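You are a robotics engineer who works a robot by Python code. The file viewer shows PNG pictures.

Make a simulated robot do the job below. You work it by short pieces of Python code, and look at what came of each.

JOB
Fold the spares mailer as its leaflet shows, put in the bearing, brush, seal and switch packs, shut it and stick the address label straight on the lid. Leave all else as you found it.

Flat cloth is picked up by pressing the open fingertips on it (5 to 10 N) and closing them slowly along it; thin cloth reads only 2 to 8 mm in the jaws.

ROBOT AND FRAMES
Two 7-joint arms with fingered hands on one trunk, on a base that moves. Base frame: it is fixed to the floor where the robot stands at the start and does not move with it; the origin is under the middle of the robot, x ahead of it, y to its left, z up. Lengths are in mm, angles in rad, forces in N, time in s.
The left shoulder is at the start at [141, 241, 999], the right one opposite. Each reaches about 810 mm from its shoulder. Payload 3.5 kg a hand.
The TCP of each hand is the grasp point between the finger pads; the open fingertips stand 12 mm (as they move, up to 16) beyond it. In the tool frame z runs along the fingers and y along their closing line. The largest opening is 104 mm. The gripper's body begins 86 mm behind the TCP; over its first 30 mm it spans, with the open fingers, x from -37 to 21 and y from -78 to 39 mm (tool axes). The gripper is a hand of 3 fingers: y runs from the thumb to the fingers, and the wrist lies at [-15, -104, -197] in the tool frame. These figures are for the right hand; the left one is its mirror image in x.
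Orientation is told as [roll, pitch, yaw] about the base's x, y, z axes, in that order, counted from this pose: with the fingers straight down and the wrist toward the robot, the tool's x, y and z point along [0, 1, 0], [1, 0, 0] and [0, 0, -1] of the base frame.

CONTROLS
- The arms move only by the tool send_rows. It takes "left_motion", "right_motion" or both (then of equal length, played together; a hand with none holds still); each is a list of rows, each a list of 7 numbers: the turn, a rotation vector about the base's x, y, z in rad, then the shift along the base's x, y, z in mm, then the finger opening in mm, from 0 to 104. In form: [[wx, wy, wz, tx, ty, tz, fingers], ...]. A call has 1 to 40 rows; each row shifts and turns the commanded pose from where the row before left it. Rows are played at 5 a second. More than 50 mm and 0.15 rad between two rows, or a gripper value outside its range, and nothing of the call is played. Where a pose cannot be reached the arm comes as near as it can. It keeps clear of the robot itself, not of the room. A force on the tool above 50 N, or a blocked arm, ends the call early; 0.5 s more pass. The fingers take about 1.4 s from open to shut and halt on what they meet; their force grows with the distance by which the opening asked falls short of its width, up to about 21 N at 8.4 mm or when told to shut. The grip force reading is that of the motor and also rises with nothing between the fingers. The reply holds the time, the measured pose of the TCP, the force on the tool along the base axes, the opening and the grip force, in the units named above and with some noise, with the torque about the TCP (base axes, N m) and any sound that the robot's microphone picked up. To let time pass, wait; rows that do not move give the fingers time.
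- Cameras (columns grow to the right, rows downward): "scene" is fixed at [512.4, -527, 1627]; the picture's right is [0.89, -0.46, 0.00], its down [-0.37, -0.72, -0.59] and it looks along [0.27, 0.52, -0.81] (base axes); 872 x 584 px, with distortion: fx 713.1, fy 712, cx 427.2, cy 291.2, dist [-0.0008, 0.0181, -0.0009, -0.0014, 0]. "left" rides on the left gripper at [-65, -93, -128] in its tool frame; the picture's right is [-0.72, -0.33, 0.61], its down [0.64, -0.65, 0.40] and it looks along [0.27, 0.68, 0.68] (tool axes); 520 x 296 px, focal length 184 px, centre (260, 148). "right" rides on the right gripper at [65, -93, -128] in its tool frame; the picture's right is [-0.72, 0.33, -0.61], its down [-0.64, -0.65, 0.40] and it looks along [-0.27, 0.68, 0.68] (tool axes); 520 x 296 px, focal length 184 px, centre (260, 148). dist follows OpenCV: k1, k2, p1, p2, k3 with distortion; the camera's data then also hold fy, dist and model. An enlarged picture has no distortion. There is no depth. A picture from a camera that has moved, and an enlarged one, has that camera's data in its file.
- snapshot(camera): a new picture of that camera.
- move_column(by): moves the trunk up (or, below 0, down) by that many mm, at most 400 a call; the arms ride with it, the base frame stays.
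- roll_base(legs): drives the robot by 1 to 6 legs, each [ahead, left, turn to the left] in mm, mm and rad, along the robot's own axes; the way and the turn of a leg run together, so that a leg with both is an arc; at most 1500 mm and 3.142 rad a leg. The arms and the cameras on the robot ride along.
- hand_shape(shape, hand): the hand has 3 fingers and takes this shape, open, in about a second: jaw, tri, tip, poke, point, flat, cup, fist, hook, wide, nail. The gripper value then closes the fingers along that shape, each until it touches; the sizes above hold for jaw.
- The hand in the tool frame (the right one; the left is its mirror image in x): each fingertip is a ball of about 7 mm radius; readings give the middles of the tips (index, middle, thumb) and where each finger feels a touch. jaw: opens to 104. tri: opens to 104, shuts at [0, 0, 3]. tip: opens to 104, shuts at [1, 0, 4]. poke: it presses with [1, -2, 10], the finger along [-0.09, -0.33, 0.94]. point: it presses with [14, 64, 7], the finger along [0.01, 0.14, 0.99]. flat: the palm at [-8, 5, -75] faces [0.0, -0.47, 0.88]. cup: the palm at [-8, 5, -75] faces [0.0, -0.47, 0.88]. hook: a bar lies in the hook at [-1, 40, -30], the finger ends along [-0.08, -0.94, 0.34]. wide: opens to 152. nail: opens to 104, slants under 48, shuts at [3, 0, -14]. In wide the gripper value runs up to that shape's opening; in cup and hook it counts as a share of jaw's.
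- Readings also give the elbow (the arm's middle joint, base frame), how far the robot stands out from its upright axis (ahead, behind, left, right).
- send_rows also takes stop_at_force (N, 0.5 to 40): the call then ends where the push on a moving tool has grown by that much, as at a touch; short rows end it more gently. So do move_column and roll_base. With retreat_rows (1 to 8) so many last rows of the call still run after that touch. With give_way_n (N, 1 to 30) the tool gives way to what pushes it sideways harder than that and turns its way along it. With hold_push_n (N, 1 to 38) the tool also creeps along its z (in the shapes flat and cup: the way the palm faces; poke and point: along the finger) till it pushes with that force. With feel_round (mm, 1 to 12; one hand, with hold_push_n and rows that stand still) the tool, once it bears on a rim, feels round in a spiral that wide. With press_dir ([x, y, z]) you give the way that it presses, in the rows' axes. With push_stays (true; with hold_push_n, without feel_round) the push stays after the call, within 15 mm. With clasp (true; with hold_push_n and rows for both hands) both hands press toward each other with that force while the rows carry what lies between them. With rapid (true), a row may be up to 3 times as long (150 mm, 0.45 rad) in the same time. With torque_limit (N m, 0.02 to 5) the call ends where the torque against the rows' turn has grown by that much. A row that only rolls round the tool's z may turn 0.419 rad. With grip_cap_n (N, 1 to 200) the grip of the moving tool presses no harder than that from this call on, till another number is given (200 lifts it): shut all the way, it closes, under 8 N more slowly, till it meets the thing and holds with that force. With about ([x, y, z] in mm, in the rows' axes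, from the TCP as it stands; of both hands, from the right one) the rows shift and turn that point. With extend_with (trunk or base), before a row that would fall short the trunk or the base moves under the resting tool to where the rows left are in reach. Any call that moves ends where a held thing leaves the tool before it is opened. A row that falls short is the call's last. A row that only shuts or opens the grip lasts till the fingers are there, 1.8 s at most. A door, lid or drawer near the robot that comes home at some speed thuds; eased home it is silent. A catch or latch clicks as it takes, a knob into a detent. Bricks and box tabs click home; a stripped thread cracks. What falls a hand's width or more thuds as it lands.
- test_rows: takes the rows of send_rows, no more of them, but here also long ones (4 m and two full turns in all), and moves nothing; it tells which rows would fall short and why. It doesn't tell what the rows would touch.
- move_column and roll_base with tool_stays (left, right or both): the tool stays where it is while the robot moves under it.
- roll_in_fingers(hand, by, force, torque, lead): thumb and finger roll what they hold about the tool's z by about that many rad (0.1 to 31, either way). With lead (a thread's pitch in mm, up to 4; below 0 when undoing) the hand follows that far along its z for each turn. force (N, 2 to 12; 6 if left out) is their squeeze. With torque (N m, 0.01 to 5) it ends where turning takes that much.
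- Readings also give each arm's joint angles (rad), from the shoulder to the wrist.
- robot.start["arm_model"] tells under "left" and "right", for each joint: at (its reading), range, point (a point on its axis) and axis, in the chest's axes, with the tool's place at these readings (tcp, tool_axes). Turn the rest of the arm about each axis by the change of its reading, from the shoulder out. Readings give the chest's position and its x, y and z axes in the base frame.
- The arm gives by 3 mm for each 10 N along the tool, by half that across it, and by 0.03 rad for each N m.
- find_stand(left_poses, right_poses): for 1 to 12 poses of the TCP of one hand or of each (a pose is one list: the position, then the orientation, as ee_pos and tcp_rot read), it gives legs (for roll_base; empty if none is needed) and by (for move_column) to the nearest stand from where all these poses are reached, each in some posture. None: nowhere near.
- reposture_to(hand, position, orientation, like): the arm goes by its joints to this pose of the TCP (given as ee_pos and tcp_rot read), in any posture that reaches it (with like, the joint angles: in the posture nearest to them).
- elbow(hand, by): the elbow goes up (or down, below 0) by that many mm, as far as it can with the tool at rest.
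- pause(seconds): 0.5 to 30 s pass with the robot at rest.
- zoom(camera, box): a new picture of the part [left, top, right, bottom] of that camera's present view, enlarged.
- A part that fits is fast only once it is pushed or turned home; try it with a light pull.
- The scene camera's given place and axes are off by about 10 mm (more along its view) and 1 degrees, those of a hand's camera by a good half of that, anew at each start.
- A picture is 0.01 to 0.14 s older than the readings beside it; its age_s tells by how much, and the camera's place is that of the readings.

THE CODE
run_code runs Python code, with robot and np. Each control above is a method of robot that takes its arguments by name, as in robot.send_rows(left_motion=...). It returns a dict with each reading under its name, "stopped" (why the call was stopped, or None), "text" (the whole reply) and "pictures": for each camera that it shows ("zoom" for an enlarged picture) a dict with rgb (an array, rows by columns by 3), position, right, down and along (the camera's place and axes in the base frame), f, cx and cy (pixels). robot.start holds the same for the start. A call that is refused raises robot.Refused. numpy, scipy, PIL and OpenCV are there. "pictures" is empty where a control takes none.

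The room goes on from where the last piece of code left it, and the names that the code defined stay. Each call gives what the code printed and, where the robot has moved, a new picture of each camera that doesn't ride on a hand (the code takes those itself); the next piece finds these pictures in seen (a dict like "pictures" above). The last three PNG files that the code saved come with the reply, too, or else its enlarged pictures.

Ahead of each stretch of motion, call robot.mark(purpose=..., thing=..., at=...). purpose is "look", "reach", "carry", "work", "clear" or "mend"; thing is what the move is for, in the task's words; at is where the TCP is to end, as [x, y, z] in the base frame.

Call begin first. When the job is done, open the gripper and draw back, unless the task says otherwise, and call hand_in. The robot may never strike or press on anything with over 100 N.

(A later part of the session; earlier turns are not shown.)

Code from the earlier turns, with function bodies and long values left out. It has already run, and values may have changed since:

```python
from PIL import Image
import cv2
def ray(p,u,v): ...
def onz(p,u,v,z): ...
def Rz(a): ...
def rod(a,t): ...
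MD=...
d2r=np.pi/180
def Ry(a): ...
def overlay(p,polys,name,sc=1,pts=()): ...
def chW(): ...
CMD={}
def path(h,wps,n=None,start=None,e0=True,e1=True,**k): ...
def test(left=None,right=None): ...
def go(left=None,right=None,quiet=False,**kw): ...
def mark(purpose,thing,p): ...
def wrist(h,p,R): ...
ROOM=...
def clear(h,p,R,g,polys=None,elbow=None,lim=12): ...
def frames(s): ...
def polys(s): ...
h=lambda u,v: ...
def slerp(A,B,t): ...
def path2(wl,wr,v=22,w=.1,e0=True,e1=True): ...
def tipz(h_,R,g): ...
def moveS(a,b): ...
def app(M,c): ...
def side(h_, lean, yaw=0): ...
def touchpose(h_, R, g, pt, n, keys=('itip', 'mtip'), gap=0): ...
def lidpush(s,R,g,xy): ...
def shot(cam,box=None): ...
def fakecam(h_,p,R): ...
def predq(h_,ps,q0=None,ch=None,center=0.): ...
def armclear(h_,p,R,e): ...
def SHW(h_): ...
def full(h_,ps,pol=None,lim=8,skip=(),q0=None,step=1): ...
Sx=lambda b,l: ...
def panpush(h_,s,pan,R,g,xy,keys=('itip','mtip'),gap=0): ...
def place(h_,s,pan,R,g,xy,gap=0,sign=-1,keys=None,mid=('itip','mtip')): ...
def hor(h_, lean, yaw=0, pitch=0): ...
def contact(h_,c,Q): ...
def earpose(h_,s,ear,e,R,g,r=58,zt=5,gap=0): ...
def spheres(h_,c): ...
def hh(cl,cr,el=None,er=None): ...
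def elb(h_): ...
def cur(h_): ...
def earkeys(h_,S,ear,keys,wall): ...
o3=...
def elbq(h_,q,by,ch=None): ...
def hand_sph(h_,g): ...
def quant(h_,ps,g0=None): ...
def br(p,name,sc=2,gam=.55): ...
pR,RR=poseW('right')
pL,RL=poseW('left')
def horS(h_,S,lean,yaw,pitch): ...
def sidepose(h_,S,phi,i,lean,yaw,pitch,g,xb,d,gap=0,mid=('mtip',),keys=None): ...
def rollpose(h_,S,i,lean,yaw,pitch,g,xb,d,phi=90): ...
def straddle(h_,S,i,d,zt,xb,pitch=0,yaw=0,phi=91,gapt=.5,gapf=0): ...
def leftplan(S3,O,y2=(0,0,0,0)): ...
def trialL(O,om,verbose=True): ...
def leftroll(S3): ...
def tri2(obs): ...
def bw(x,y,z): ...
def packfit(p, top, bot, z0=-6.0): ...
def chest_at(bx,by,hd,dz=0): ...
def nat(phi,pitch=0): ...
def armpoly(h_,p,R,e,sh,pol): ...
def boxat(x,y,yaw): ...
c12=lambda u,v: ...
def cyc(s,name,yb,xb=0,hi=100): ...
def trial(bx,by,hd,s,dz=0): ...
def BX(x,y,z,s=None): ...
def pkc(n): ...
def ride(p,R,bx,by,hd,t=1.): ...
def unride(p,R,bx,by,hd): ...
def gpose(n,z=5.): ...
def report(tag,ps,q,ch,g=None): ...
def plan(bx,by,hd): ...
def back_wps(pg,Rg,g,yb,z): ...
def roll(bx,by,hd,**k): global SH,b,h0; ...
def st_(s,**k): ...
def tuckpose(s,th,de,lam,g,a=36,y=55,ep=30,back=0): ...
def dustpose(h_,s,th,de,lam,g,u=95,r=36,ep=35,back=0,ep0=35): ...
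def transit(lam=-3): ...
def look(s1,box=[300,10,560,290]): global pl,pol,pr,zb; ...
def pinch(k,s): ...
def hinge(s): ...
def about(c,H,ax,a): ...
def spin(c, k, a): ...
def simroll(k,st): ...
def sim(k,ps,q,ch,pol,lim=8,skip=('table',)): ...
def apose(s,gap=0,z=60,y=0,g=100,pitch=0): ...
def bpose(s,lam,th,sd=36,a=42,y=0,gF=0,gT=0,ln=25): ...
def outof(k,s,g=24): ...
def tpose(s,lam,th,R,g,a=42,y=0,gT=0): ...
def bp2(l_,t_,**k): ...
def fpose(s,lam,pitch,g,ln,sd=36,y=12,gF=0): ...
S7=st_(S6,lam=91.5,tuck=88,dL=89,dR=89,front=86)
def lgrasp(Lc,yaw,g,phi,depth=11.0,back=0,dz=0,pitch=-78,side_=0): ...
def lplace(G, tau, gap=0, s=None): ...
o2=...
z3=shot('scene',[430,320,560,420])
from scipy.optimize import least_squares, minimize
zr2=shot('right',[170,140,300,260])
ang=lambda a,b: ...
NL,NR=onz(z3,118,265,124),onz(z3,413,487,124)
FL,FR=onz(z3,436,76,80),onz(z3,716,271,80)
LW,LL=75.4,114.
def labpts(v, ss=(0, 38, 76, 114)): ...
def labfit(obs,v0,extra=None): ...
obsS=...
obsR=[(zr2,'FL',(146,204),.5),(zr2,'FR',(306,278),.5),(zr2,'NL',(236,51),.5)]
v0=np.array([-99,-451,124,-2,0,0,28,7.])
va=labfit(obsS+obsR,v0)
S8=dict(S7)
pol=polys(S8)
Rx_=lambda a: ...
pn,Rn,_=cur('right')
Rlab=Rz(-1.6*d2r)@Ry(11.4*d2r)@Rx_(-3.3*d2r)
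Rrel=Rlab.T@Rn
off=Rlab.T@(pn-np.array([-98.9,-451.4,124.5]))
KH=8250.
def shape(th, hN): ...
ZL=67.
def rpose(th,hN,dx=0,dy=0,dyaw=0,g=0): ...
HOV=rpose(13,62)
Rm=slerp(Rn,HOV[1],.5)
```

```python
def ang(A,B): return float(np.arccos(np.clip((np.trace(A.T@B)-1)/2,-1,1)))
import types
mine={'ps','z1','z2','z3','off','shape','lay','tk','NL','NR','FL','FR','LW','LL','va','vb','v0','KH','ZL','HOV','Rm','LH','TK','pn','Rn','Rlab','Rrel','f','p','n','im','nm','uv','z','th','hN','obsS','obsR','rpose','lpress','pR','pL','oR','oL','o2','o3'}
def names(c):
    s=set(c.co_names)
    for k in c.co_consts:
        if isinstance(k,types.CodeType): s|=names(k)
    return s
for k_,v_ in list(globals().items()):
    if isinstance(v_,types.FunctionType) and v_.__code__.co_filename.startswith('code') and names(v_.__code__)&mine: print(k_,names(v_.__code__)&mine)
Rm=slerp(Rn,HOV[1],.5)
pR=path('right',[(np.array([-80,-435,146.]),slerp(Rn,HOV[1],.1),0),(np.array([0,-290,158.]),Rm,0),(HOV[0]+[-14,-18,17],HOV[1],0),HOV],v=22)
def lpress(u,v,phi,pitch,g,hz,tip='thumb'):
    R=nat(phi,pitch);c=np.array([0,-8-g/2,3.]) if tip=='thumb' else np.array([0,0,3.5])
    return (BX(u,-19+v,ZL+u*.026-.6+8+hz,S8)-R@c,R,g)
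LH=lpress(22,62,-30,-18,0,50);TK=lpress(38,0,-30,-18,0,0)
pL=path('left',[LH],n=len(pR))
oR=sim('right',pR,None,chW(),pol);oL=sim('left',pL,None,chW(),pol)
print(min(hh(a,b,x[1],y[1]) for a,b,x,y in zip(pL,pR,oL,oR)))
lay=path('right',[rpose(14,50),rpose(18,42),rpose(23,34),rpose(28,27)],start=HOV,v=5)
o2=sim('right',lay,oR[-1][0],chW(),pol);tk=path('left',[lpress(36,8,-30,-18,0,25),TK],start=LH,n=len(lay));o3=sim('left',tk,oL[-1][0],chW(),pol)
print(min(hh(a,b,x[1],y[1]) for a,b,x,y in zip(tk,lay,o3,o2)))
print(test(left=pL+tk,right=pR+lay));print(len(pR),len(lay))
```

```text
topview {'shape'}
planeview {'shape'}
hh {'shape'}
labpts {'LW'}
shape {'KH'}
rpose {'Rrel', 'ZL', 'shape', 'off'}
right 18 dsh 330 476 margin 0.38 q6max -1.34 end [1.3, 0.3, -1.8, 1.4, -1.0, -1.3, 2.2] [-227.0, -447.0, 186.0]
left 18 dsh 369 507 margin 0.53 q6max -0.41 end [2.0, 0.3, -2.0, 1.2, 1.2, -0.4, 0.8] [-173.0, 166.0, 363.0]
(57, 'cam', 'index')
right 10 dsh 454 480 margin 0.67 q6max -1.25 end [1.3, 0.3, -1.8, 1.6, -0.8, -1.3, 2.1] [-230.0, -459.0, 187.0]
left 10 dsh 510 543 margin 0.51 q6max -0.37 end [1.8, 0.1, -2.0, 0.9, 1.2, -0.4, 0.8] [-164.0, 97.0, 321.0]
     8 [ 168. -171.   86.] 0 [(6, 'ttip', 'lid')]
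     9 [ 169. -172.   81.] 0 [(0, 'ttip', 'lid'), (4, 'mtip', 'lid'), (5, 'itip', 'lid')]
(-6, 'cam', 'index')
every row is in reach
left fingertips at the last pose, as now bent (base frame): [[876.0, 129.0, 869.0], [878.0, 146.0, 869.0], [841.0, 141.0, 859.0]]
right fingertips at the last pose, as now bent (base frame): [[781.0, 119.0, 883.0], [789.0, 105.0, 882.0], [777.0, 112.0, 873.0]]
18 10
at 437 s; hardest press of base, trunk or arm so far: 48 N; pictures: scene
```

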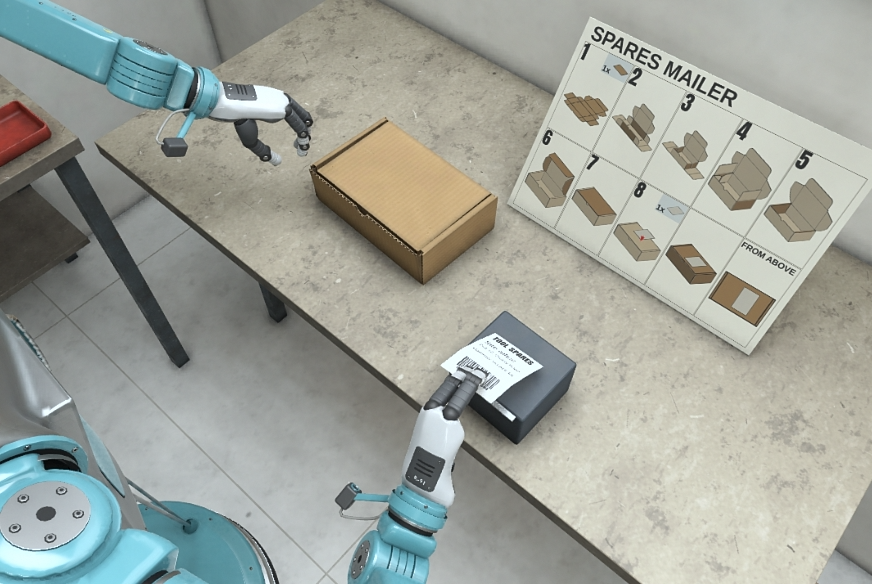

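```python
def lpress(u,v,phi,pitch,g,hz,ln=0):
    R=nat(phi,pitch)@Ry(ln*d2r);tips=[(np.array([0,-8-g/2,3.]),8),(np.array([-6,7+g/2,4.]),7.5),(np.array([11,7+g/2,4.]),7.5)]
    c,r=min(tips,key=lambda t:(R@t[0])[2]-t[1])
    return (BX(u,-19+v,ZL+u*.026-.6+r+hz,S8)-R@c,R,g)
END=rpose(28,27);res=[]
sh=chW()[0]+chW()[1]@MD['left']['S']
for phi in(-30,-40,-50,-60,-70):
  for pit in(-10,-20,-30,-40):
    for ln in(-30,-20,-10,0,10,20,30):
        c=lpress(38,0,phi,pit,0,0,ln);d=np.linalg.norm(wrist('left',c[0],c[1])-sh)
        if d>560: continue
        cl=hh(c,END)
        if cl[0]<22: continue
        o=predq('left',path('left',[c],start=LH),oL[-1][0],chW());q=o[-1][0];rg=MD['left']['rg']
        tilt=np.degrees(np.arccos(-c[1][2,2]))
        res.append((phi,pit,ln,round(d),cl,round(tilt),round(float(np.minimum(q-rg[:,0],rg[:,1]-q).min()),2),round(float(q[5]),2),o[-1][1].round().tolist(),armclear('left',c[0],c[1],o[-1][1]),[x for x in clear('left',*c,pol,None,8)]))
for r_ in res: print(r_)
```

```text
(-30, -30, -20, 549, (34, 'cam', 'index'), 36, 0.17, 0.28, [-164.0, 109.0, 319.0], (142, 'table'), [(0, 'ttip', 'lid'), (4, 'mtip', 'lid')])
(-30, -40, -20, 542, (33, 'thumb', 'itip'), 44, 0.71, 0.13, [-181.0, 153.0, 236.0], (110, 'table'), [(0, 'ttip', 'lid'), (6, 'mtip', 'lid'), (8, 'thumb', 'lid')])
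(-40, -30, -10, 551, (35, 'cam', 'palm'), 31, 0.65, -0.3, [-176.0, 135.0, 243.0], (152, 'table'), [(0, 'ttip', 'lid'), (5, 'mtip', 'lid')])
(-40, -40, -10, 544, (32, 'thumb', 'itip'), 41, 0.69, 0.17, [-175.0, 148.0, 256.0], (119, 'table'), [(0, 'ttip', 'lid'), (8, 'mtip', 'lid')])
(-40, -40, 0, 525, (22, 'cam', 'palm'), 40, 0.72, -0.15, [-187.0, 157.0, 219.0], (123, 'table'), [(0, 'ttip', 'lid')])
(-50, -30, 0, 550, (34, 'thumb', 'itip'), 30, 0.64, -0.33, [-175.0, 133.0, 245.0], (157, 'table'), [(0, 'ttip', 'lid'), (7, 'mtip', 'lid'), (8, 'itip', 'lid')])
(-50, -40, 0, 544, (32, 'thumb', 'itip'), 40, 0.68, 0.21, [-172.0, 145.0, 264.0], (123, 'table'), [(0, 'ttip', 'lid')])
(-60, -20, 10, 559, (35, 'thumb', 'itip'), 22, 0.56, -0.46, [-168.0, 107.0, 274.0], (186, 'table'), [(0, 'ttip', 'lid'), (4, 'itip', 'lid'), (6, 'mtip', 'lid')])
(-60, -30, 10, 548, (32, 'thumb', 'itip'), 31, 0.08, 0.34, [-164.0, 95.0, 334.0], (156, 'table'), [(0, 'ttip', 'lid'), (7, 'itip', 'lid')])
(-60, -30, 20, 528, (22, 'thumb', 'itip'), 36, 0.67, -0.11, [-170.0, 143.0, 278.0], (151, 'table'), [(0, 'ttip', 'lid'), (6, 'itip', 'lid')])
(-60, -40, 10, 545, (30, 'thumb', 'itip'), 41, 0.68, 0.24, [-173.0, 145.0, 263.0], (123, 'table'), [(0, 'ttip', 'lid')])
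(-70, -10, 30, 537, (23, 'palm', 'middle'), 31, 0.46, -0.24, [-164.0, 107.0, 333.0], (194, 'table'), [(1, 'itip', 'lid'), (1, 'ttip', 'lid')])
(-70, -20, 20, 553, (31, 'thumb', 'itip'), 28, 0.59, -0.4, [-169.0, 118.0, 271.0], (180, 'table'), [(0, 'ttip', 'lid'), (3, 'itip', 'lid')])
(-70, -30, 20, 546, (29, 'thumb', 'itip'), 36, 0.29, 0.29, [-164.0, 115.0, 317.0], (151, 'table'), [(0, 'ttip', 'lid'), (6, 'itip', 'lid')])
(-70, -40, 20, 545, (29, 'thumb', 'itip'), 44, 0.69, 0.27, [-175.0, 147.0, 254.0], (118, 'table'), [(0, 'ttip', 'lid'), (8, 'thumb', 'lid')])
at 437 s; hardest press of base, trunk or arm so far: 48 N; pictures: none, as the robot has not moved
```

```python
LH=lpress(22,58,-52,-22,0,48,4);TK=lpress(38,0,-55,-24,0,0,4)
pL=path('left',[LH],n=len(pR))
oL=sim('left',pL,None,chW(),pol)
print(min(hh(a,b,x[1],y[1]) for a,b,x,y in zip(pL,pR,oL,oR)))
tk=path('left',[lpress(36,8,-55,-24,0,25,4),TK],start=LH,n=len(lay));o3=sim('left',tk,oL[-1][0],chW(),pol)
hc=min(hh(a,b,x[1],y[1]) for a,b,x,y in zip(tk,lay,o3,o2));print(hc)
t_=test(left=pL+tk,right=pR+lay);print(t_[:100])
print([ (p[0].round().tolist()) for p in pR])
if hc[0]>20 and t_.startswith('every row'):
    mark('carry','address label',HOV[0])
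    r=go(left=pL,right=pR)
    z3=shot('scene',[340,120,470,240]);Image.fromarray(z3['rgb']).save('a.png')
    pr=shot('right');pl=shot('left')
    Image.fromarray(np.vstack([cv2.resize(np.ascontiguousarray(p['rgb']),None,fx=2,fy=2,interpolation=cv2.INTER_CUBIC) for p in (pl,pr)])).save('b.png')
```

```text
left 18 dsh 369 525 margin 0.0 q6max 0.29 end [2.1, 0.2, -2.6, 1.1, 0.9, 0.3, 1.3] [-175.0, 124.0, 404.0]
(53, 'index', 'itip')
left 10 dsh 528 558 margin 0.0 q6max 0.35 end [1.9, 0.0, -2.6, 0.8, 0.8, 0.3, 1.4] [-165.0, 76.0, 337.0]
     8 [ 166. -173.   87.] 0 [(6, 'ttip', 'lid')]
     9 [ 166. -173.   81.] 0 [(0, 'ttip', 'lid'), (6, 'itip', 'lid'), (6, 'mtip', 'lid')]
(36, 'thumb', 'itip')
every row is in reach
left fingertips at the last pose, as now bent (base frame): [[869.0, 120.0, 87
[[-87.0, -449.0, 134.0], [-80.0, -435.0, 146.0], [-72.0, -418.0, 149.0], [-63.0, -401.0, 152.0], [-53.0, -383.0, 154.0], [-43.0, -364.0, 155.0], [-32.0, -344.0, 157.0], [-21.0, -325.0, 157.0], [-10.0, -306.0, 158.0], [1.0, -288.0, 158.0], [13.0, -271.0, 158.0], [25.0, -253.0, 157.0], [38.0, -236.0, 155.0], [51.0, -219.0, 153.0], [63.0, -202.0, 150.0], [75.0, -187.0, 147.0], [85.0, -173.0, 137.0], [90.0, -167.0, 129.0]]
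t=441.6 stopped=None
 left: p=[ 152.2 -113.4  128.4] err=[-2.   1.1 -0.3] aerr=0.3 F=[-0.1 -0.5 -0.5] T=[0.002, -0.022, 0.04] w=0.2 g=20.9 elb=[-175.  183.  323.] q=[1.79, 0.41, -1.78, 1.11, 1.93, -0.37, -0.37]
 right: p=[  88.6 -168.   129.9] err=[-1.6 -1.   0.4] aerr=0.2 F=[ 0.1 -0.4  0.4] T=[0.022, 0.002, 0.0] w=0.2 g=8.8 elb=[-229. -448.  186.] q=[1.31, 0.28, -1.79, 1.43, -1.02, -1.33, 2.2]
  right_touch: [[5.5, -0.3, 3.5], [-10.9, 1.0, 3.3], [-1.0, 0.0, 3.7]]
  left joints allow a turn about the tool's z of: [0.524, 0.0]
  right joints allow a turn about the tool's z of: [2.443, -2.269]
  hardest press of base, trunk or arm so far: 48 N
  stops so far: 1
at 442 s; hardest press of base, trunk or arm so far: 48 N; pictures: scene, a.png, b.png
```

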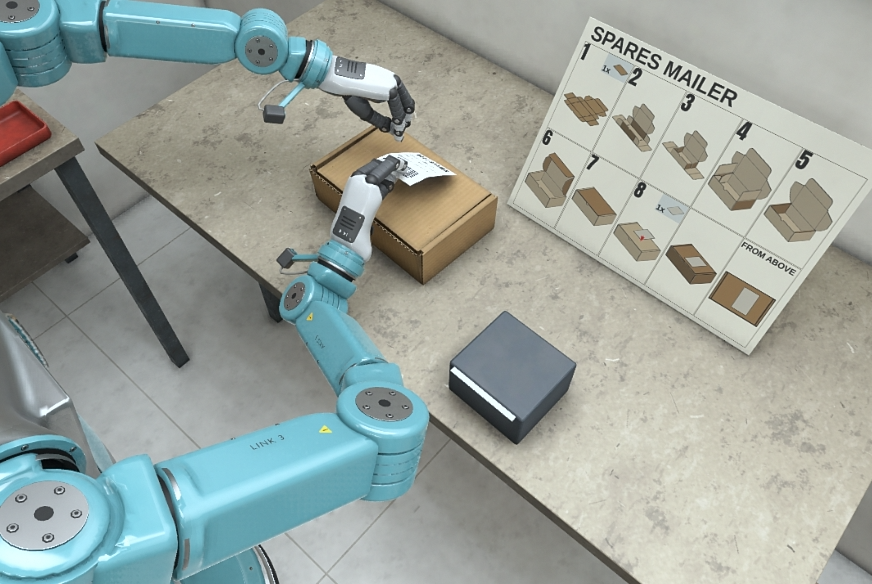

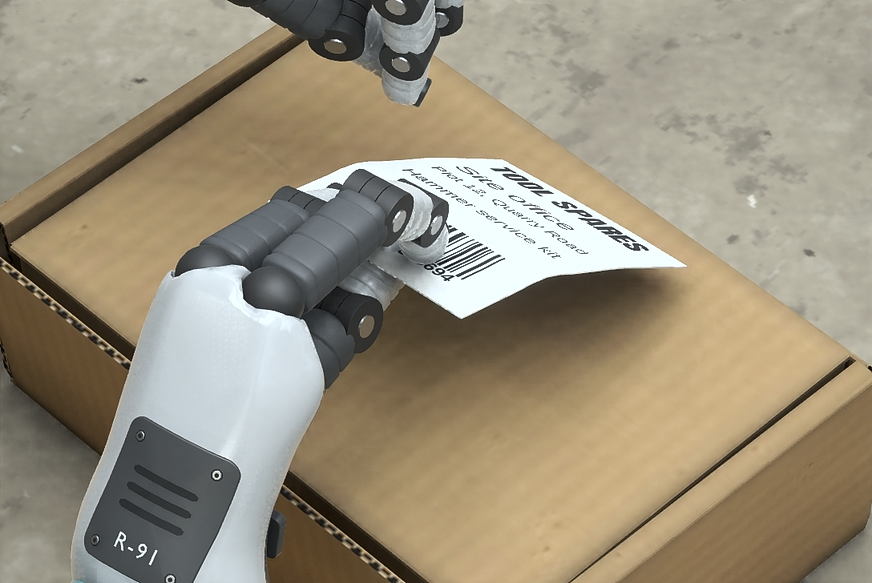

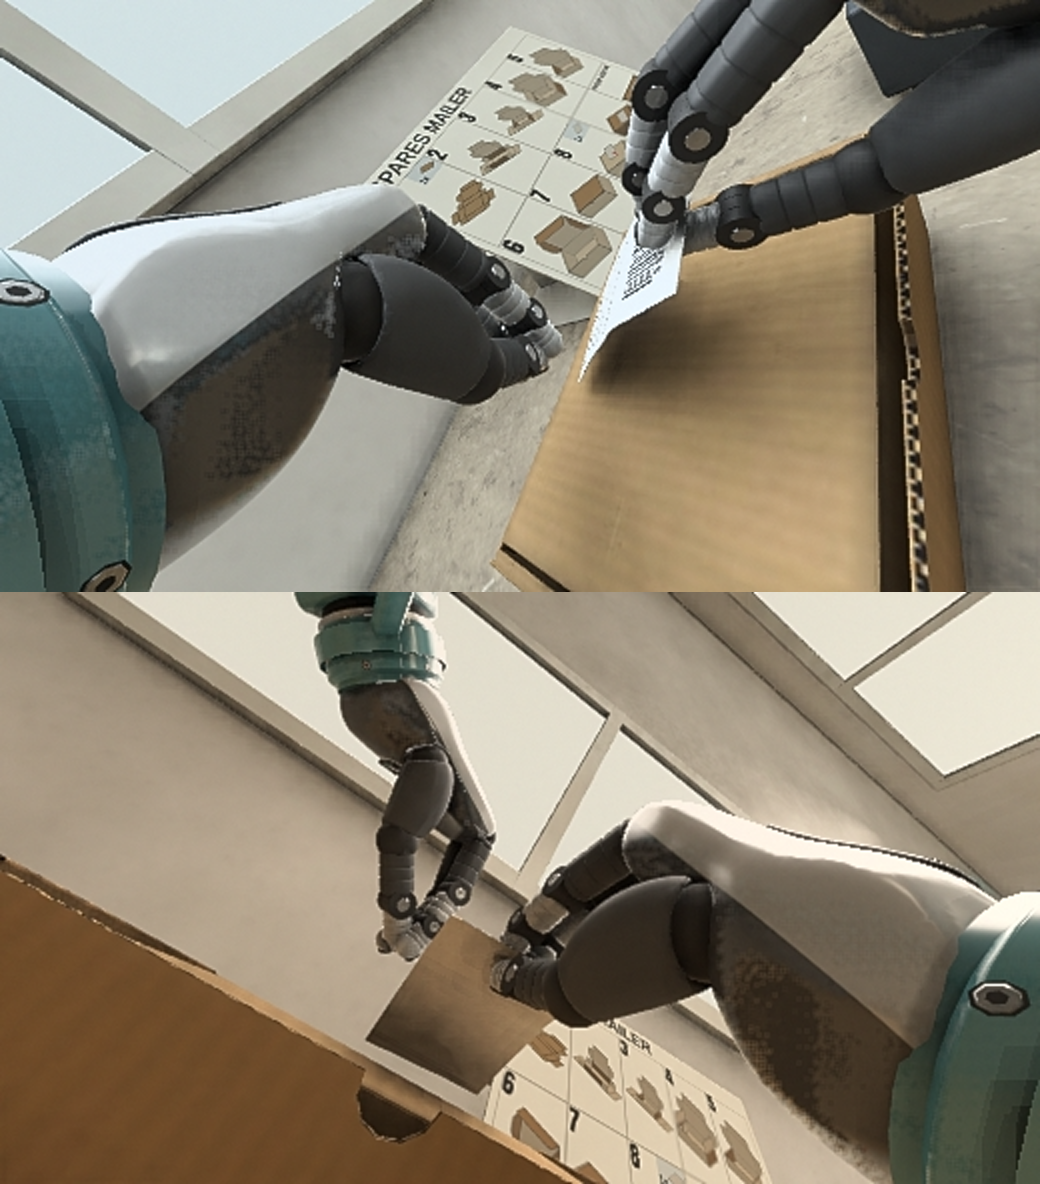

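```python
zl=shot('left',[250,90,380,210]);zr2=shot('right',[160,140,300,270])
obs=[(z3,'FL',(501,159),1),(z3,'FR',(686,266),1),(z3,'NR',(461,318),1),(z3,'HR',(537,282),.3),(z3,'HL',(352,164),.3),
     (pl,'FL',h(578,382),.7),(pl,'NL',h(676,293),.7),(pl,'HL',h(612,332),.2),(pr,'FL',h(366,448),.5),(pr,'NL',h(455,323),.5)]
v1=labfit(obs,np.array([80,-163,129,-3.6,13,0,18,5.]))
o_=labpts(v1);Bi=np.linalg.inv(frames(S8)['base'])
print({k:(Bi@np.r_[x,1])[:3].round(1).tolist() for k,x in o_.items()})
print({k:x.round(1).tolist() for k,x in o_.items()})
v2=labfit(obs[:5],v1,lambda v,o:[(v[2]-129)/1]);print({k:(Bi@np.r_[x,1])[:3].round(1).tolist() for k,x in labpts(v2).items()})
Q={'lab':np.array([o_[k] for k in('NL','HL','KL','FL','FR','KR','HR','NR')]),'lid':pol['lid'],'front':pol['front']}
overlay(z3,Q,'a.png');overlay(pl,Q,'b.png',2);overlay(zr2,Q,'c.png',2)
print(tri2([(z3,(501,159)),(pl,h(578,382))]),tri2([(z3,(501,159)),(pr,h(366,448))]))
```

```text
[  79.2 -167.7  134.    -0.6   18.3   -2.1   11.9    7.9] [0.7 0.4 0.3 0.9 0.4 1.5 0.6 0.3 0.7 1. ]
{'NL': [-47.9, 14.0, 136.8], 'NR': [-43.1, -61.2, 139.4], 'HL': [-11.8, 15.9, 124.9], 'HR': [-7.1, -59.3, 127.4], 'KL': [21.0, 17.3, 105.7], 'KR': [25.7, -57.9, 108.3], 'FL': [50.8, 18.4, 82.2], 'FR': [55.6, -56.8, 84.8]}
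{'NL': [79.2, -130.0, 132.7], 'NR': [79.2, -205.4, 135.3], 'HL': [115.2, -130.4, 120.8], 'HR': [115.3, -205.8, 123.3], 'KL': [148.1, -131.0, 101.6], 'KR': [148.1, -206.4, 104.2], 'FL': [177.9, -131.8, 78.1], 'FR': [178.0, -207.2, 80.7]}
[  82.4 -164.6  129.    -0.4   20.    -2.3   10.     6.9] [0.1 0.2 0.2 0.7 0.4]
{'NL': [-45.1, 17.3, 131.7], 'NR': [-39.9, -57.9, 134.5], 'HL': [-9.5, 19.3, 118.7], 'HR': [-4.2, -55.8, 121.5], 'KL': [23.4, 20.9, 99.7], 'KR': [28.7, -54.3, 102.6], 'FL': [53.8, 22.2, 76.9], 'FR': [59.1, -53.0, 79.8]}
(array([ 176.5, -132.8,   80.2]), [0.8, 0.8]) (array([ 177.8, -131. ,   77.3]), [0.4, 0.4])
at 442 s; hardest press of base, trunk or arm so far: 48 N; pictures: a.png, b.png, c.png
```

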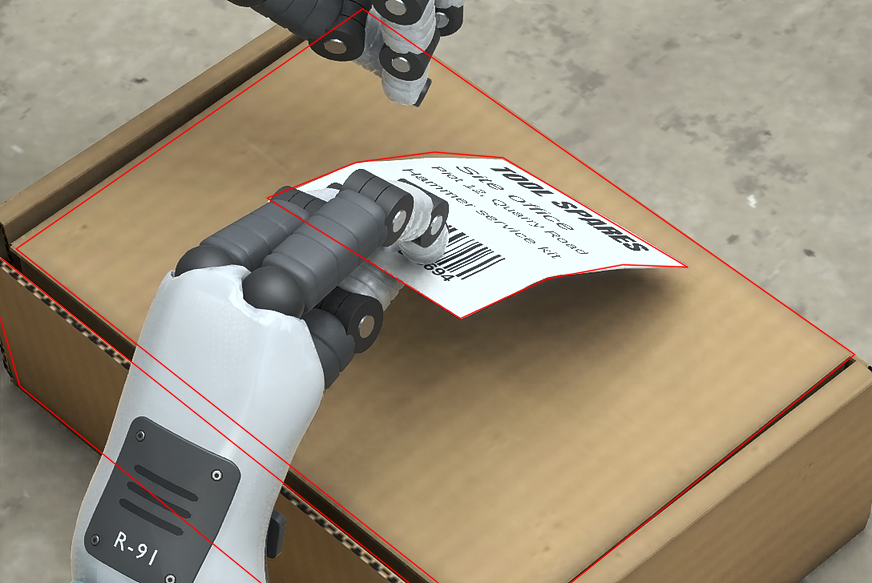

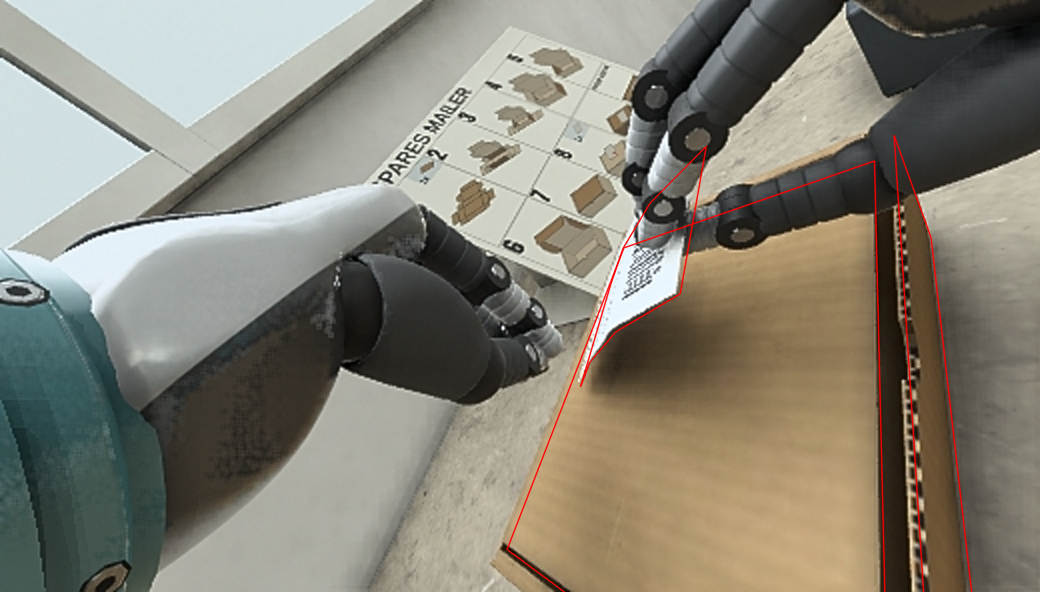

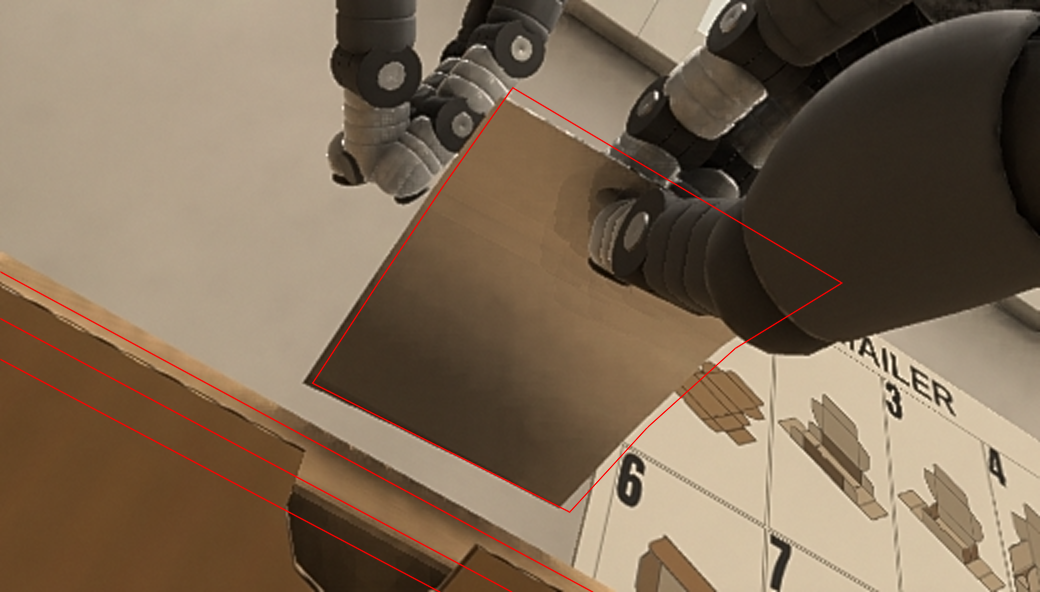

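```python
def pln(p,a,b):
    n=np.cross(ray(p,*a)[1],ray(p,*b)[1]);return n/np.linalg.norm(n)
def edir(ns):
    d=np.linalg.svd(np.array(ns))[2][-1];d=d*np.sign(d[1]);return 'yaw %.1f roll %.1f'%(np.degrees(np.arctan2(-d[0],d[1])),np.degrees(np.arcsin(d[2])))
print('label far',edir([pln(z3,(501,159),(686,266)),pln(zr2,h(303,383),h(563,508))]))
print('lid back',edir([pln(z3,(434,56),(850,357)),pln(zr2,h(0,252),h(598,591))]))
za=shot('scene',[385,135,460,195]);Image.fromarray(za['rgb']).save('a.png')
zl=shot('left',[270,100,370,200]);Image.fromarray(cv2.resize(np.ascontiguousarray(zl['rgb']),None,fx=2,fy=2,interpolation=cv2.INTER_CUBIC)).save('b.png')
zr3=shot('right',[170,150,280,265]);Image.fromarray(cv2.resize(np.ascontiguousarray(zr3['rgb']),None,fx=2,fy=2,interpolation=cv2.INTER_CUBIC)).save('c.png')
```

```text
label far yaw 0.1 roll -2.7
lid back yaw -3.7 roll 0.9
at 442 s; hardest press of base, trunk or arm so far: 48 N; pictures: a.png, b.png, c.png
```

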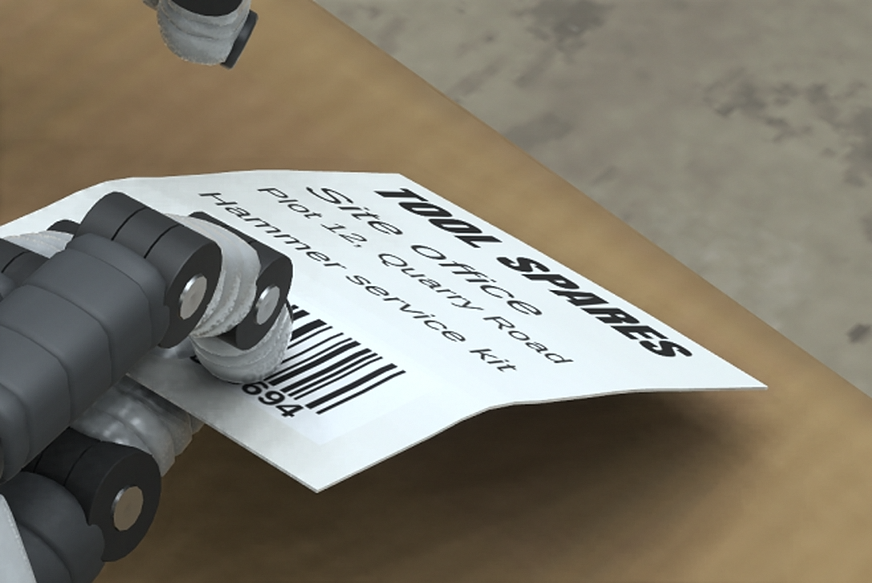

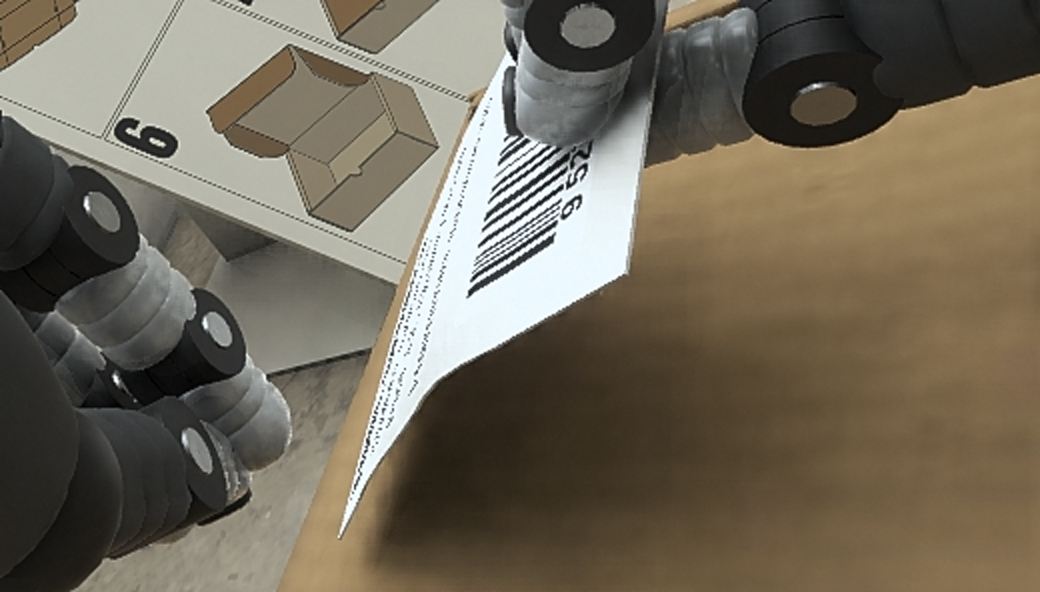

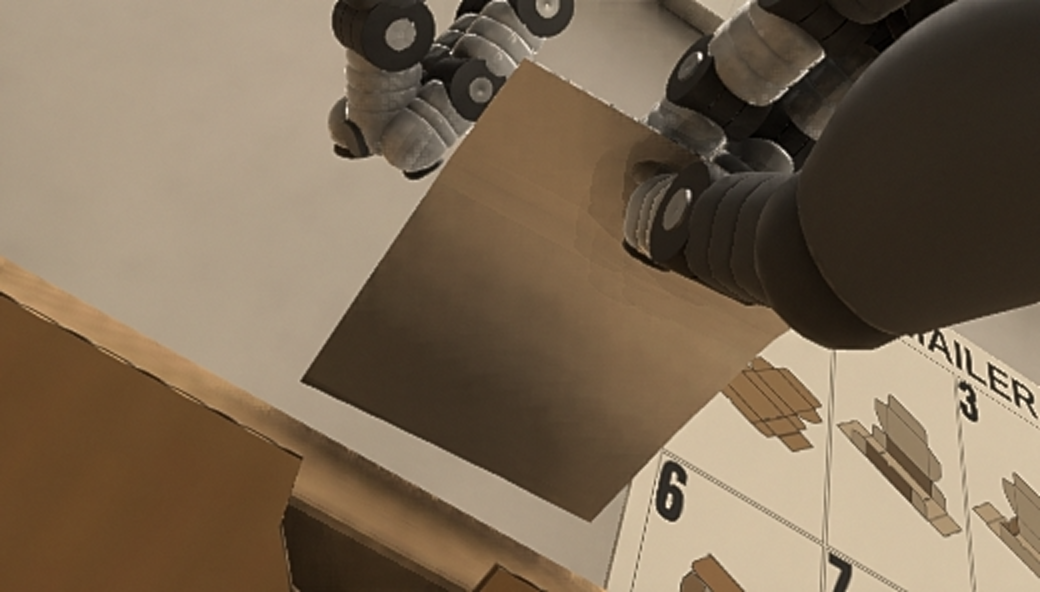

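```python
print('near',edir([pln(za,(316,490),(130,375)),pln(zl,h(626,274),h(662,30)),pln(zr3,h(527,59),h(648,120))]))
print('near s+l',edir([pln(za,(316,490),(130,375)),pln(zl,h(626,274),h(662,30))]))
print('far',edir([pln(za,(399,174),(768,387)),pln(zl,h(339,539),h(506,58)),pln(zr3,h(301,381),h(591,521))]))
print('far s+l',edir([pln(za,(399,174),(768,387)),pln(zl,h(339,539),h(506,58))]))
print('lid back',edir([pln(za,(312,0),(871,397)),pln(zl,h(276,591),h(474,98)),pln(zr3,h(0,255),h(600,590))]))
print('lid back s+l',edir([pln(za,(312,0),(871,397)),pln(zl,h(276,591),h(474,98))]))
obs=[(za,'FL',(399,174),1),(za,'FR',(768,387),1),(za,'NR',(316,490),1),(za,'HR',(474,413),.4),(za,'HL',(118,183),.4),
     (zl,'FL',h(339,539),.7),(zl,'NL',h(626,274),.7),(zl,'HL',h(432,390),.3),(zr3,'FL',h(301,381),.4),(zr3,'FR',h(591,521),.4),(zr3,'NL',h(527,59),.4)]
v1=labfit(obs,v1);o_=labpts(v1)
print({k:(Bi@np.r_[x,1])[:3].round(1).tolist() for k,x in o_.items()})
print(cur('right')[0],CMD['right'][0])
```

```text
near yaw -1.5 roll -5.4
near s+l yaw -15.8 roll -23.0
far yaw -1.2 roll -2.1
far s+l yaw 8.5 roll 7.8
lid back yaw -3.4 roll 0.6
lid back s+l yaw -3.7 roll 0.3
[  79.5 -167.6  133.9   -0.7   18.2   -2.1   12.5    7.6] [0.7 0.3 0.1 0.9 0.7 1.4 0.5 0.5 0.8 1.1 0.9]
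{'NL': [-47.5, 14.1, 136.7], 'NR': [-42.8, -61.1, 139.3], 'HL': [-11.4, 15.9, 124.8], 'HR': [-6.8, -59.3, 127.5], 'KL': [21.2, 17.3, 105.5], 'KR': [25.9, -57.9, 108.1], 'FL': [51.1, 18.3, 81.9], 'FR': [55.7, -56.9, 84.6]}
[  88.6 -168.   129.9] [  90.2 -166.9  129.5]
at 442 s; hardest press of base, trunk or arm so far: 48 N; pictures: none, as the robot has not moved
```

```python
pn,Rn,_=CMD['right'];Rlab=Rz(-.9*d2r)@Ry(17.5*d2r)@Rx_(-2.5*d2r)
Rrel=Rlab.T@Rn;off=Rlab.T@(pn-np.array([79.6,-167.5,133.5]));print(off.round(1))
KH=9000.
for th,hN in((17.5,66.5),(17,60),(18,53),(21,45),(25,37),(30,30)):
    c=rpose(th,hN);print(th,hN,shape(th,hN),c[0].round(1),round(np.degrees(ang(c[1],Rn)),1),round(np.degrees(np.arcsin(-c[1][2,2])),1))
lay=path('right',[rpose(17,61),rpose(18,53),rpose(21,45),rpose(25,37),rpose(30,30)],v=5,w=.035)
o2=sim('right',lay,None,chW(),pol)
print(MD['left']['rg'].round(2).tolist())
for cand in[(-55,-24,4),(-52,-22,2),(-48,-20,0),(-50,-24,0)]:
    TK=lpress(38,0,cand[0],cand[1],0,1,cand[2])
    tk=path('left',[lpress(33,22,-52,-22,0,42,3),lpress(38,2,cand[0],cand[1],0,22,cand[2])[:3]+(9,),TK+(5,)],n=len(lay)+2,v=9)
    o3=sim('left',tk,None,chW(),pol)
    print(cand,min(hh(a,b,x[1],y[1]) for a,b,x,y in zip(tk,lay+lay[-1:]*9,o3,o2+o2[-1:]*9)),len(tk),len(lay),test(left=tk,right=lay)[:60])
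```

```text
[11.3  0.8 -0.6]
17.5 66.5 (array([32.8, 36.5]), np.float64(98.74288377948011), np.float64(11.904845102725723)) [  93.9 -163.3  129.5] 4.2 12.1
17 60 (array([32.4, 36.1]), np.float64(99.15398175280255), np.float64(6.178346994176074)) [  93.5 -163.2  123.1] 4.2 11.6
18 53 (array([31.5, 34.3]), np.float64(99.93999130549147), np.float64(1.6926118462379236e-07)) [  92.6 -163.2  115.9] 4.2 12.6
21 45 (array([25.4, 23.4]), np.float64(104.68190102736783), np.float64(6.4487046813610505e-09)) [  87.7 -162.9  107.3] 5.5 15.5
25 37 (array([19.6, 12.4]), np.float64(107.34379916292343), np.float64(3.4432900974934455e-11)) [  84.7 -162.7   98.6] 8.6 19.5
30 30 (array([14.6,  2.2]), np.float64(107.6618757932828), np.float64(4.061419293321933e-06)) [  83.8 -162.6   90.8] 13.2 24.4
right 12 dsh 468 491 margin 0.61 q6max -1.32 end [1.3, 0.3, -1.7, 1.5, -0.8, -1.3, 2.1] [-234.0, -440.0, 173.0]
[[-1.15, 2.97], [-0.4, 2.57], [-2.57, 2.57], [0.03, 2.51], [-2.86, 2.86], [-2.01, 2.01], [-3.0, 3.0]]
left 14 dsh 528 558 margin 0.59 q6max -0.39 end [1.6, 0.2, -1.6, 0.8, 2.0, -0.4, -0.7] [-169.0, 115.0, 268.0]
     11 [ 166. -173.   88.] 0 [(7, 'ttip', 'lid')]
     12 [ 166. -173.   84.] 0 [(3, 'ttip', 'lid')]
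     13 [ 166. -173.   82.] 0 [(1, 'ttip', 'lid'), (7, 'itip', 'lid'), (7, 'mtip', 'lid')]
(-55, -24, 4) (32, 'cam', 'index') 14 12 every row is in reach
left fingertips at the last pose, as n
left 14 dsh 527 560 margin 0.57 q6max -0.38 end [1.6, 0.2, -1.6, 0.8, 2.0, -0.4, -0.6] [-168.0, 109.0, 276.0]
     11 [ 167. -173.   88.] 0 [(7, 'ttip', 'lid')]
     12 [ 167. -173.   84.] 0 [(3, 'ttip', 'lid')]
     13 [ 167. -173.   82.] 0 [(1, 'ttip', 'lid'), (6, 'mtip', 'lid'), (7, 'itip', 'lid')]
(-52, -22, 2) (28, 'cam', 'index') 14 12 every row is in reach
left fingertips at the last pose, as n
left 14 dsh 527 560 margin 0.55 q6max -0.38 end [1.7, 0.1, -1.7, 0.8, 2.0, -0.4, -0.5] [-166.0, 104.0, 285.0]
     11 [ 167. -173.   88.] 0 [(7, 'ttip', 'lid')]
     12 [ 167. -173.   84.] 0 [(3, 'ttip', 'lid'), (7, 'mtip', 'lid')]
     13 [ 167. -173.   82.] 0 [(1, 'ttip', 'lid'), (5, 'mtip', 'lid'), (6, 'itip', 'lid')]
(-48, -20, 0) (22, 'cam', 'index') 14 12 every row is in reach
left fingertips at the last pose, as n
left 14 dsh 527 558 margin 0.59 q6max -0.38 end [1.6, 0.2, -1.6, 0.8, 2.0, -0.4, -0.6] [-169.0, 116.0, 271.0]
     11 [ 167. -173.   88.] 0 [(7, 'ttip', 'lid')]
     12 [ 167. -173.   84.] 0 [(3, 'ttip', 'lid')]
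     13 [ 167. -173.   82.] 0 [(1, 'ttip', 'lid'), (6, 'mtip', 'lid'), (7, 'itip', 'lid')]
(-50, -24, 0) (28, 'cam', 'index') 14 12 every row is in reach
left fingertips at the last pose, as n
at 442 s; hardest press of base, trunk or arm so far: 48 N; pictures: scene
```

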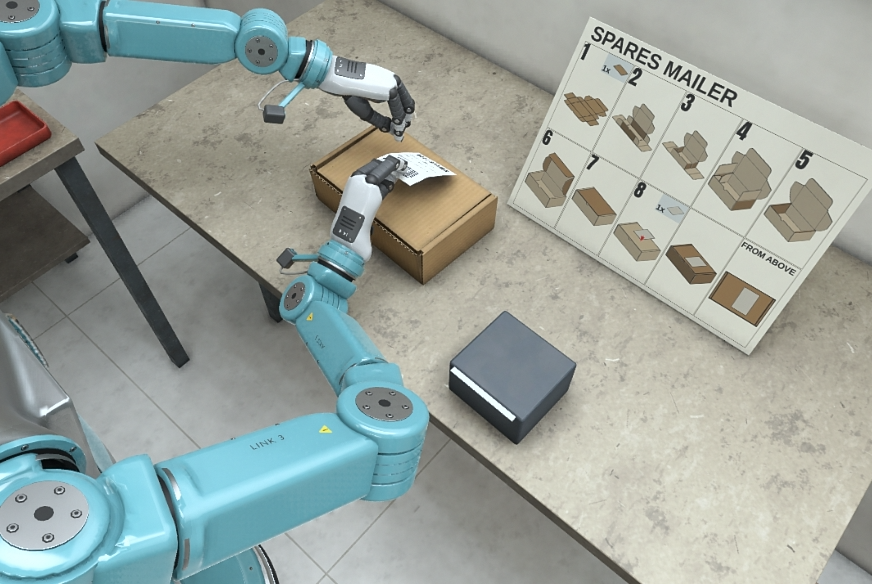

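```python
PRE=lpress(38,2,-55,-24,0,15,4)
tk=path('left',[lpress(33,24,-53,-23,0,42,4),PRE],n=len(lay),v=9)
print(len(tk),len(lay))
mark('carry','address label',lay[-1][0])
r=go(left=tk,right=lay)
z3=shot('scene',[350,130,470,235]);Image.fromarray(z3['rgb']).save('a.png')
pr=shot('right');pl=shot('left')
Image.fromarray(np.vstack([cv2.resize(np.ascontiguousarray(p['rgb']),None,fx=2,fy=2,interpolation=cv2.INTER_CUBIC) for p in (pl,pr)])).save('b.png')
TGT=np.array([BX(u,-19+v,ZL+u*.026,S8) for u,v in((57,38),(57,-38),(-57,-38),(-57,38))])
overlay(z3,{'t':TGT,'lid':pol['lid']},'c.png')
```

```text
12 12
t=444.4 stopped=None
 left: p=[ 163.6 -171.3   96.4] err=[-2.7  0.1  0. ] aerr=0.6 F=[-0.3  0.   0.1] T=[0.0, 0.0, -0.01] w=0.2 g=20.9 elb=[-166.  123.  277.] q=[1.62, 0.21, -1.6, 0.83, 1.98, -0.42, -0.62]
 right: p=[  83.5 -161.9   91.7] err=[-0.4  0.7  0.9] aerr=0.1 F=[ 1.1  0.  -0.2] T=[0.004, 0.009, 0.02] w=0.2 g=9.0 elb=[-233. -440.  172.] q=[1.26, 0.26, -1.72, 1.48, -0.81, -1.32, 2.09]
  right_touch: [[5.5, -0.3, 2.8], [-11.2, -0.3, 3.0], [0.0, -0.1, 3.0]]
  left joints allow a turn about the tool's z of: [0.175, 0.0]
  right joints allow a turn about the tool's z of: [2.269, -2.443]
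  hardest press of base, trunk or arm so far: 48 N
  stops so far: 1
at 444 s; hardest press of base, trunk or arm so far: 48 N; pictures: scene, a.png, b.png, c.png
```

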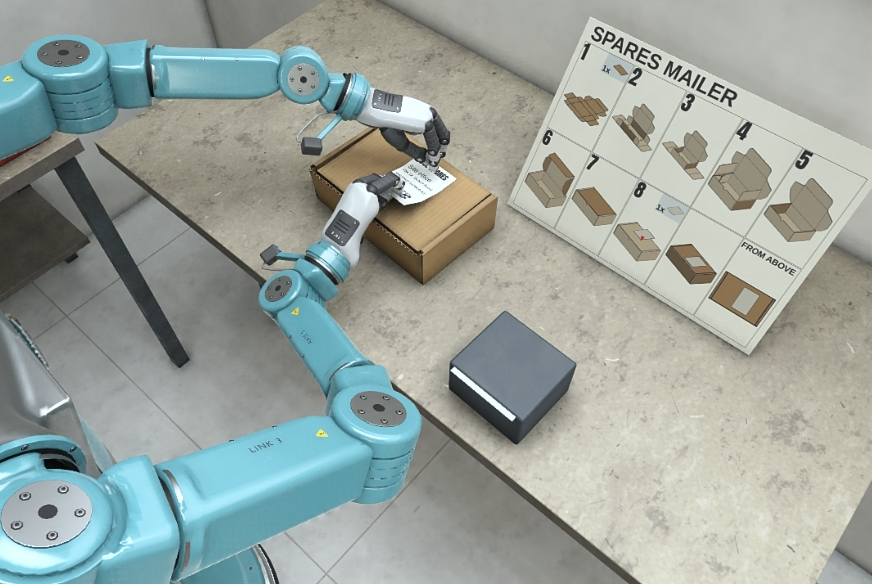

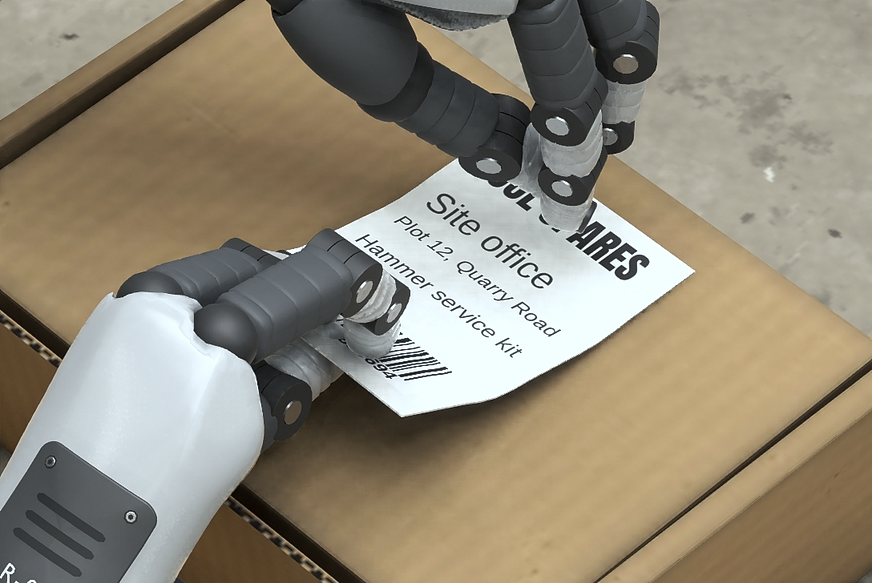

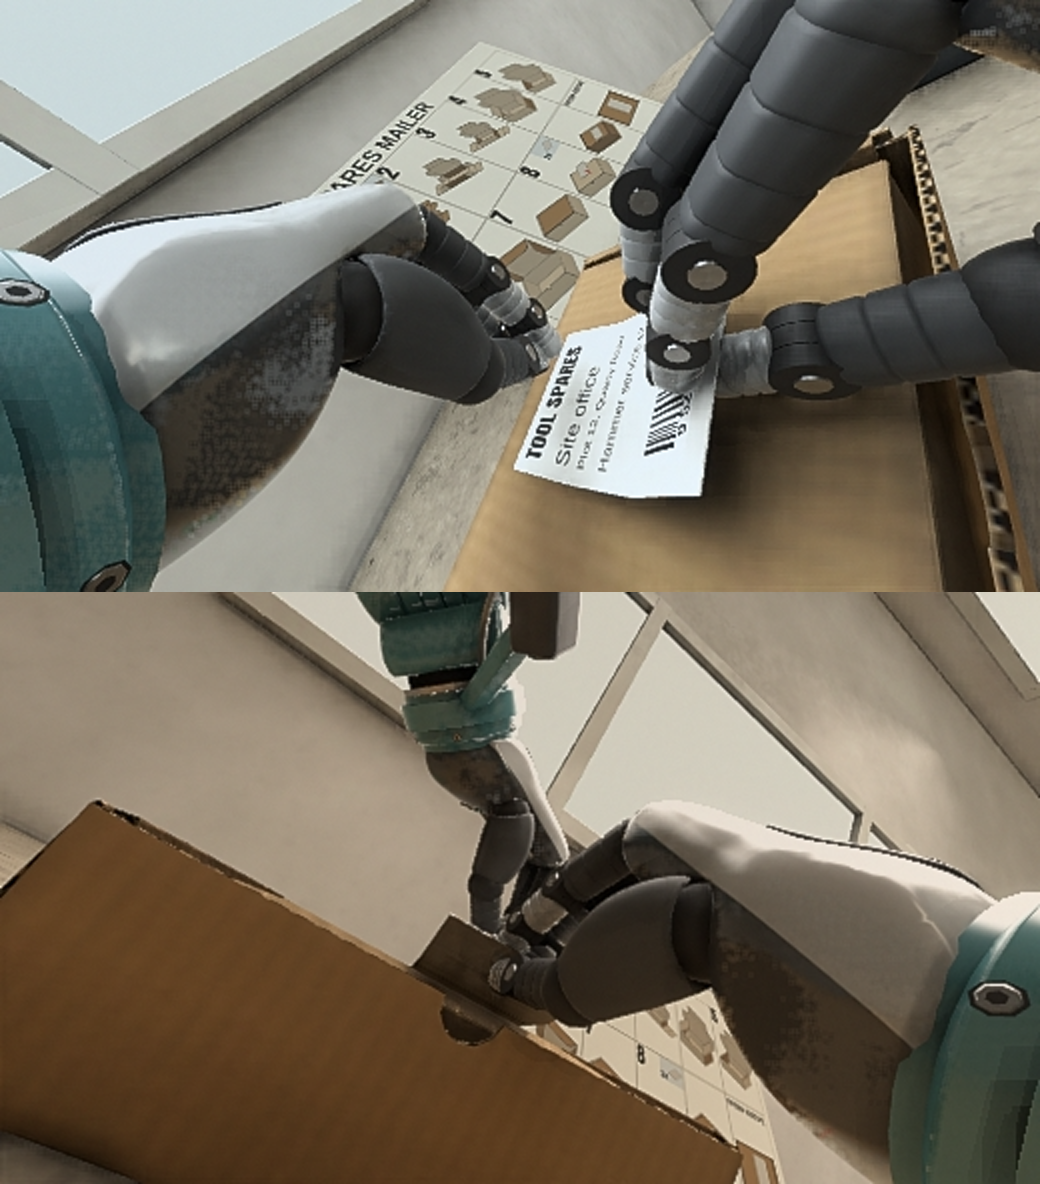

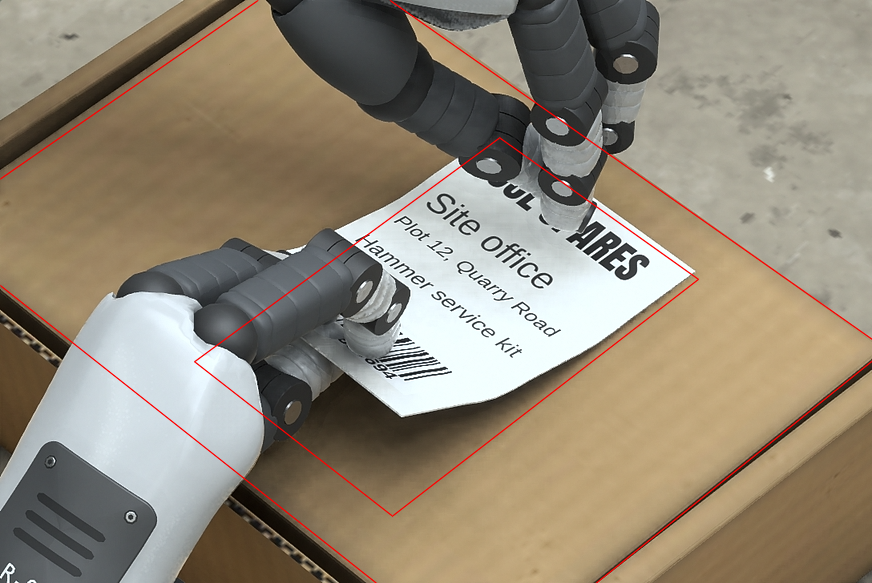

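```python
zl=shot('left',[205,120,375,296]);Image.fromarray(cv2.resize(np.ascontiguousarray(zl['rgb']),None,fx=2,fy=2,interpolation=cv2.INTER_CUBIC)).save('b.png')
za=shot('scene',[410,145,475,205]);Image.fromarray(za['rgb']).save('a.png')
def yawof(p,a,b,z):
    d=onz(p,*a,z)-onz(p,*b,z);return round((np.degrees(np.arctan2(d[1],d[0]))+45)%90-45,1)
print('scene far',yawof(z3,(694,271),(597,200),68.5),'lid',yawof(z3,(870,338),(420,18),68.5),'side',yawof(z3,(694,271),(603,339),68.5))
print('left far',yawof(pl,h(514,468),h(565,335),68.5),'lid',yawof(pl,h(446,590),h(585,262),68.5))
print(tri2([(z3,(694,271)),(pl,h(565,335))]),onz(pl,*h(514,468),68.5),onz(pl,*h(565,335),68.5),onz(z3,694,271,68.5),TGT[:2])
```

```text
scene far -4.4 lid -3.9 side -3.6
left far -1.4 lid -3.2
(array([ 178.9, -206.7,   73.3]), [1.4, 1.4]) [ 190.4 -135.6   68.5] [ 188.5 -212.3   68.5] [ 180.9 -204.8   68.5] [[ 184.1 -131.6   68.5]
 [ 179.4 -207.5   68.5]]
at 444 s; hardest press of base, trunk or arm so far: 48 N; pictures: b.png, a.png
```

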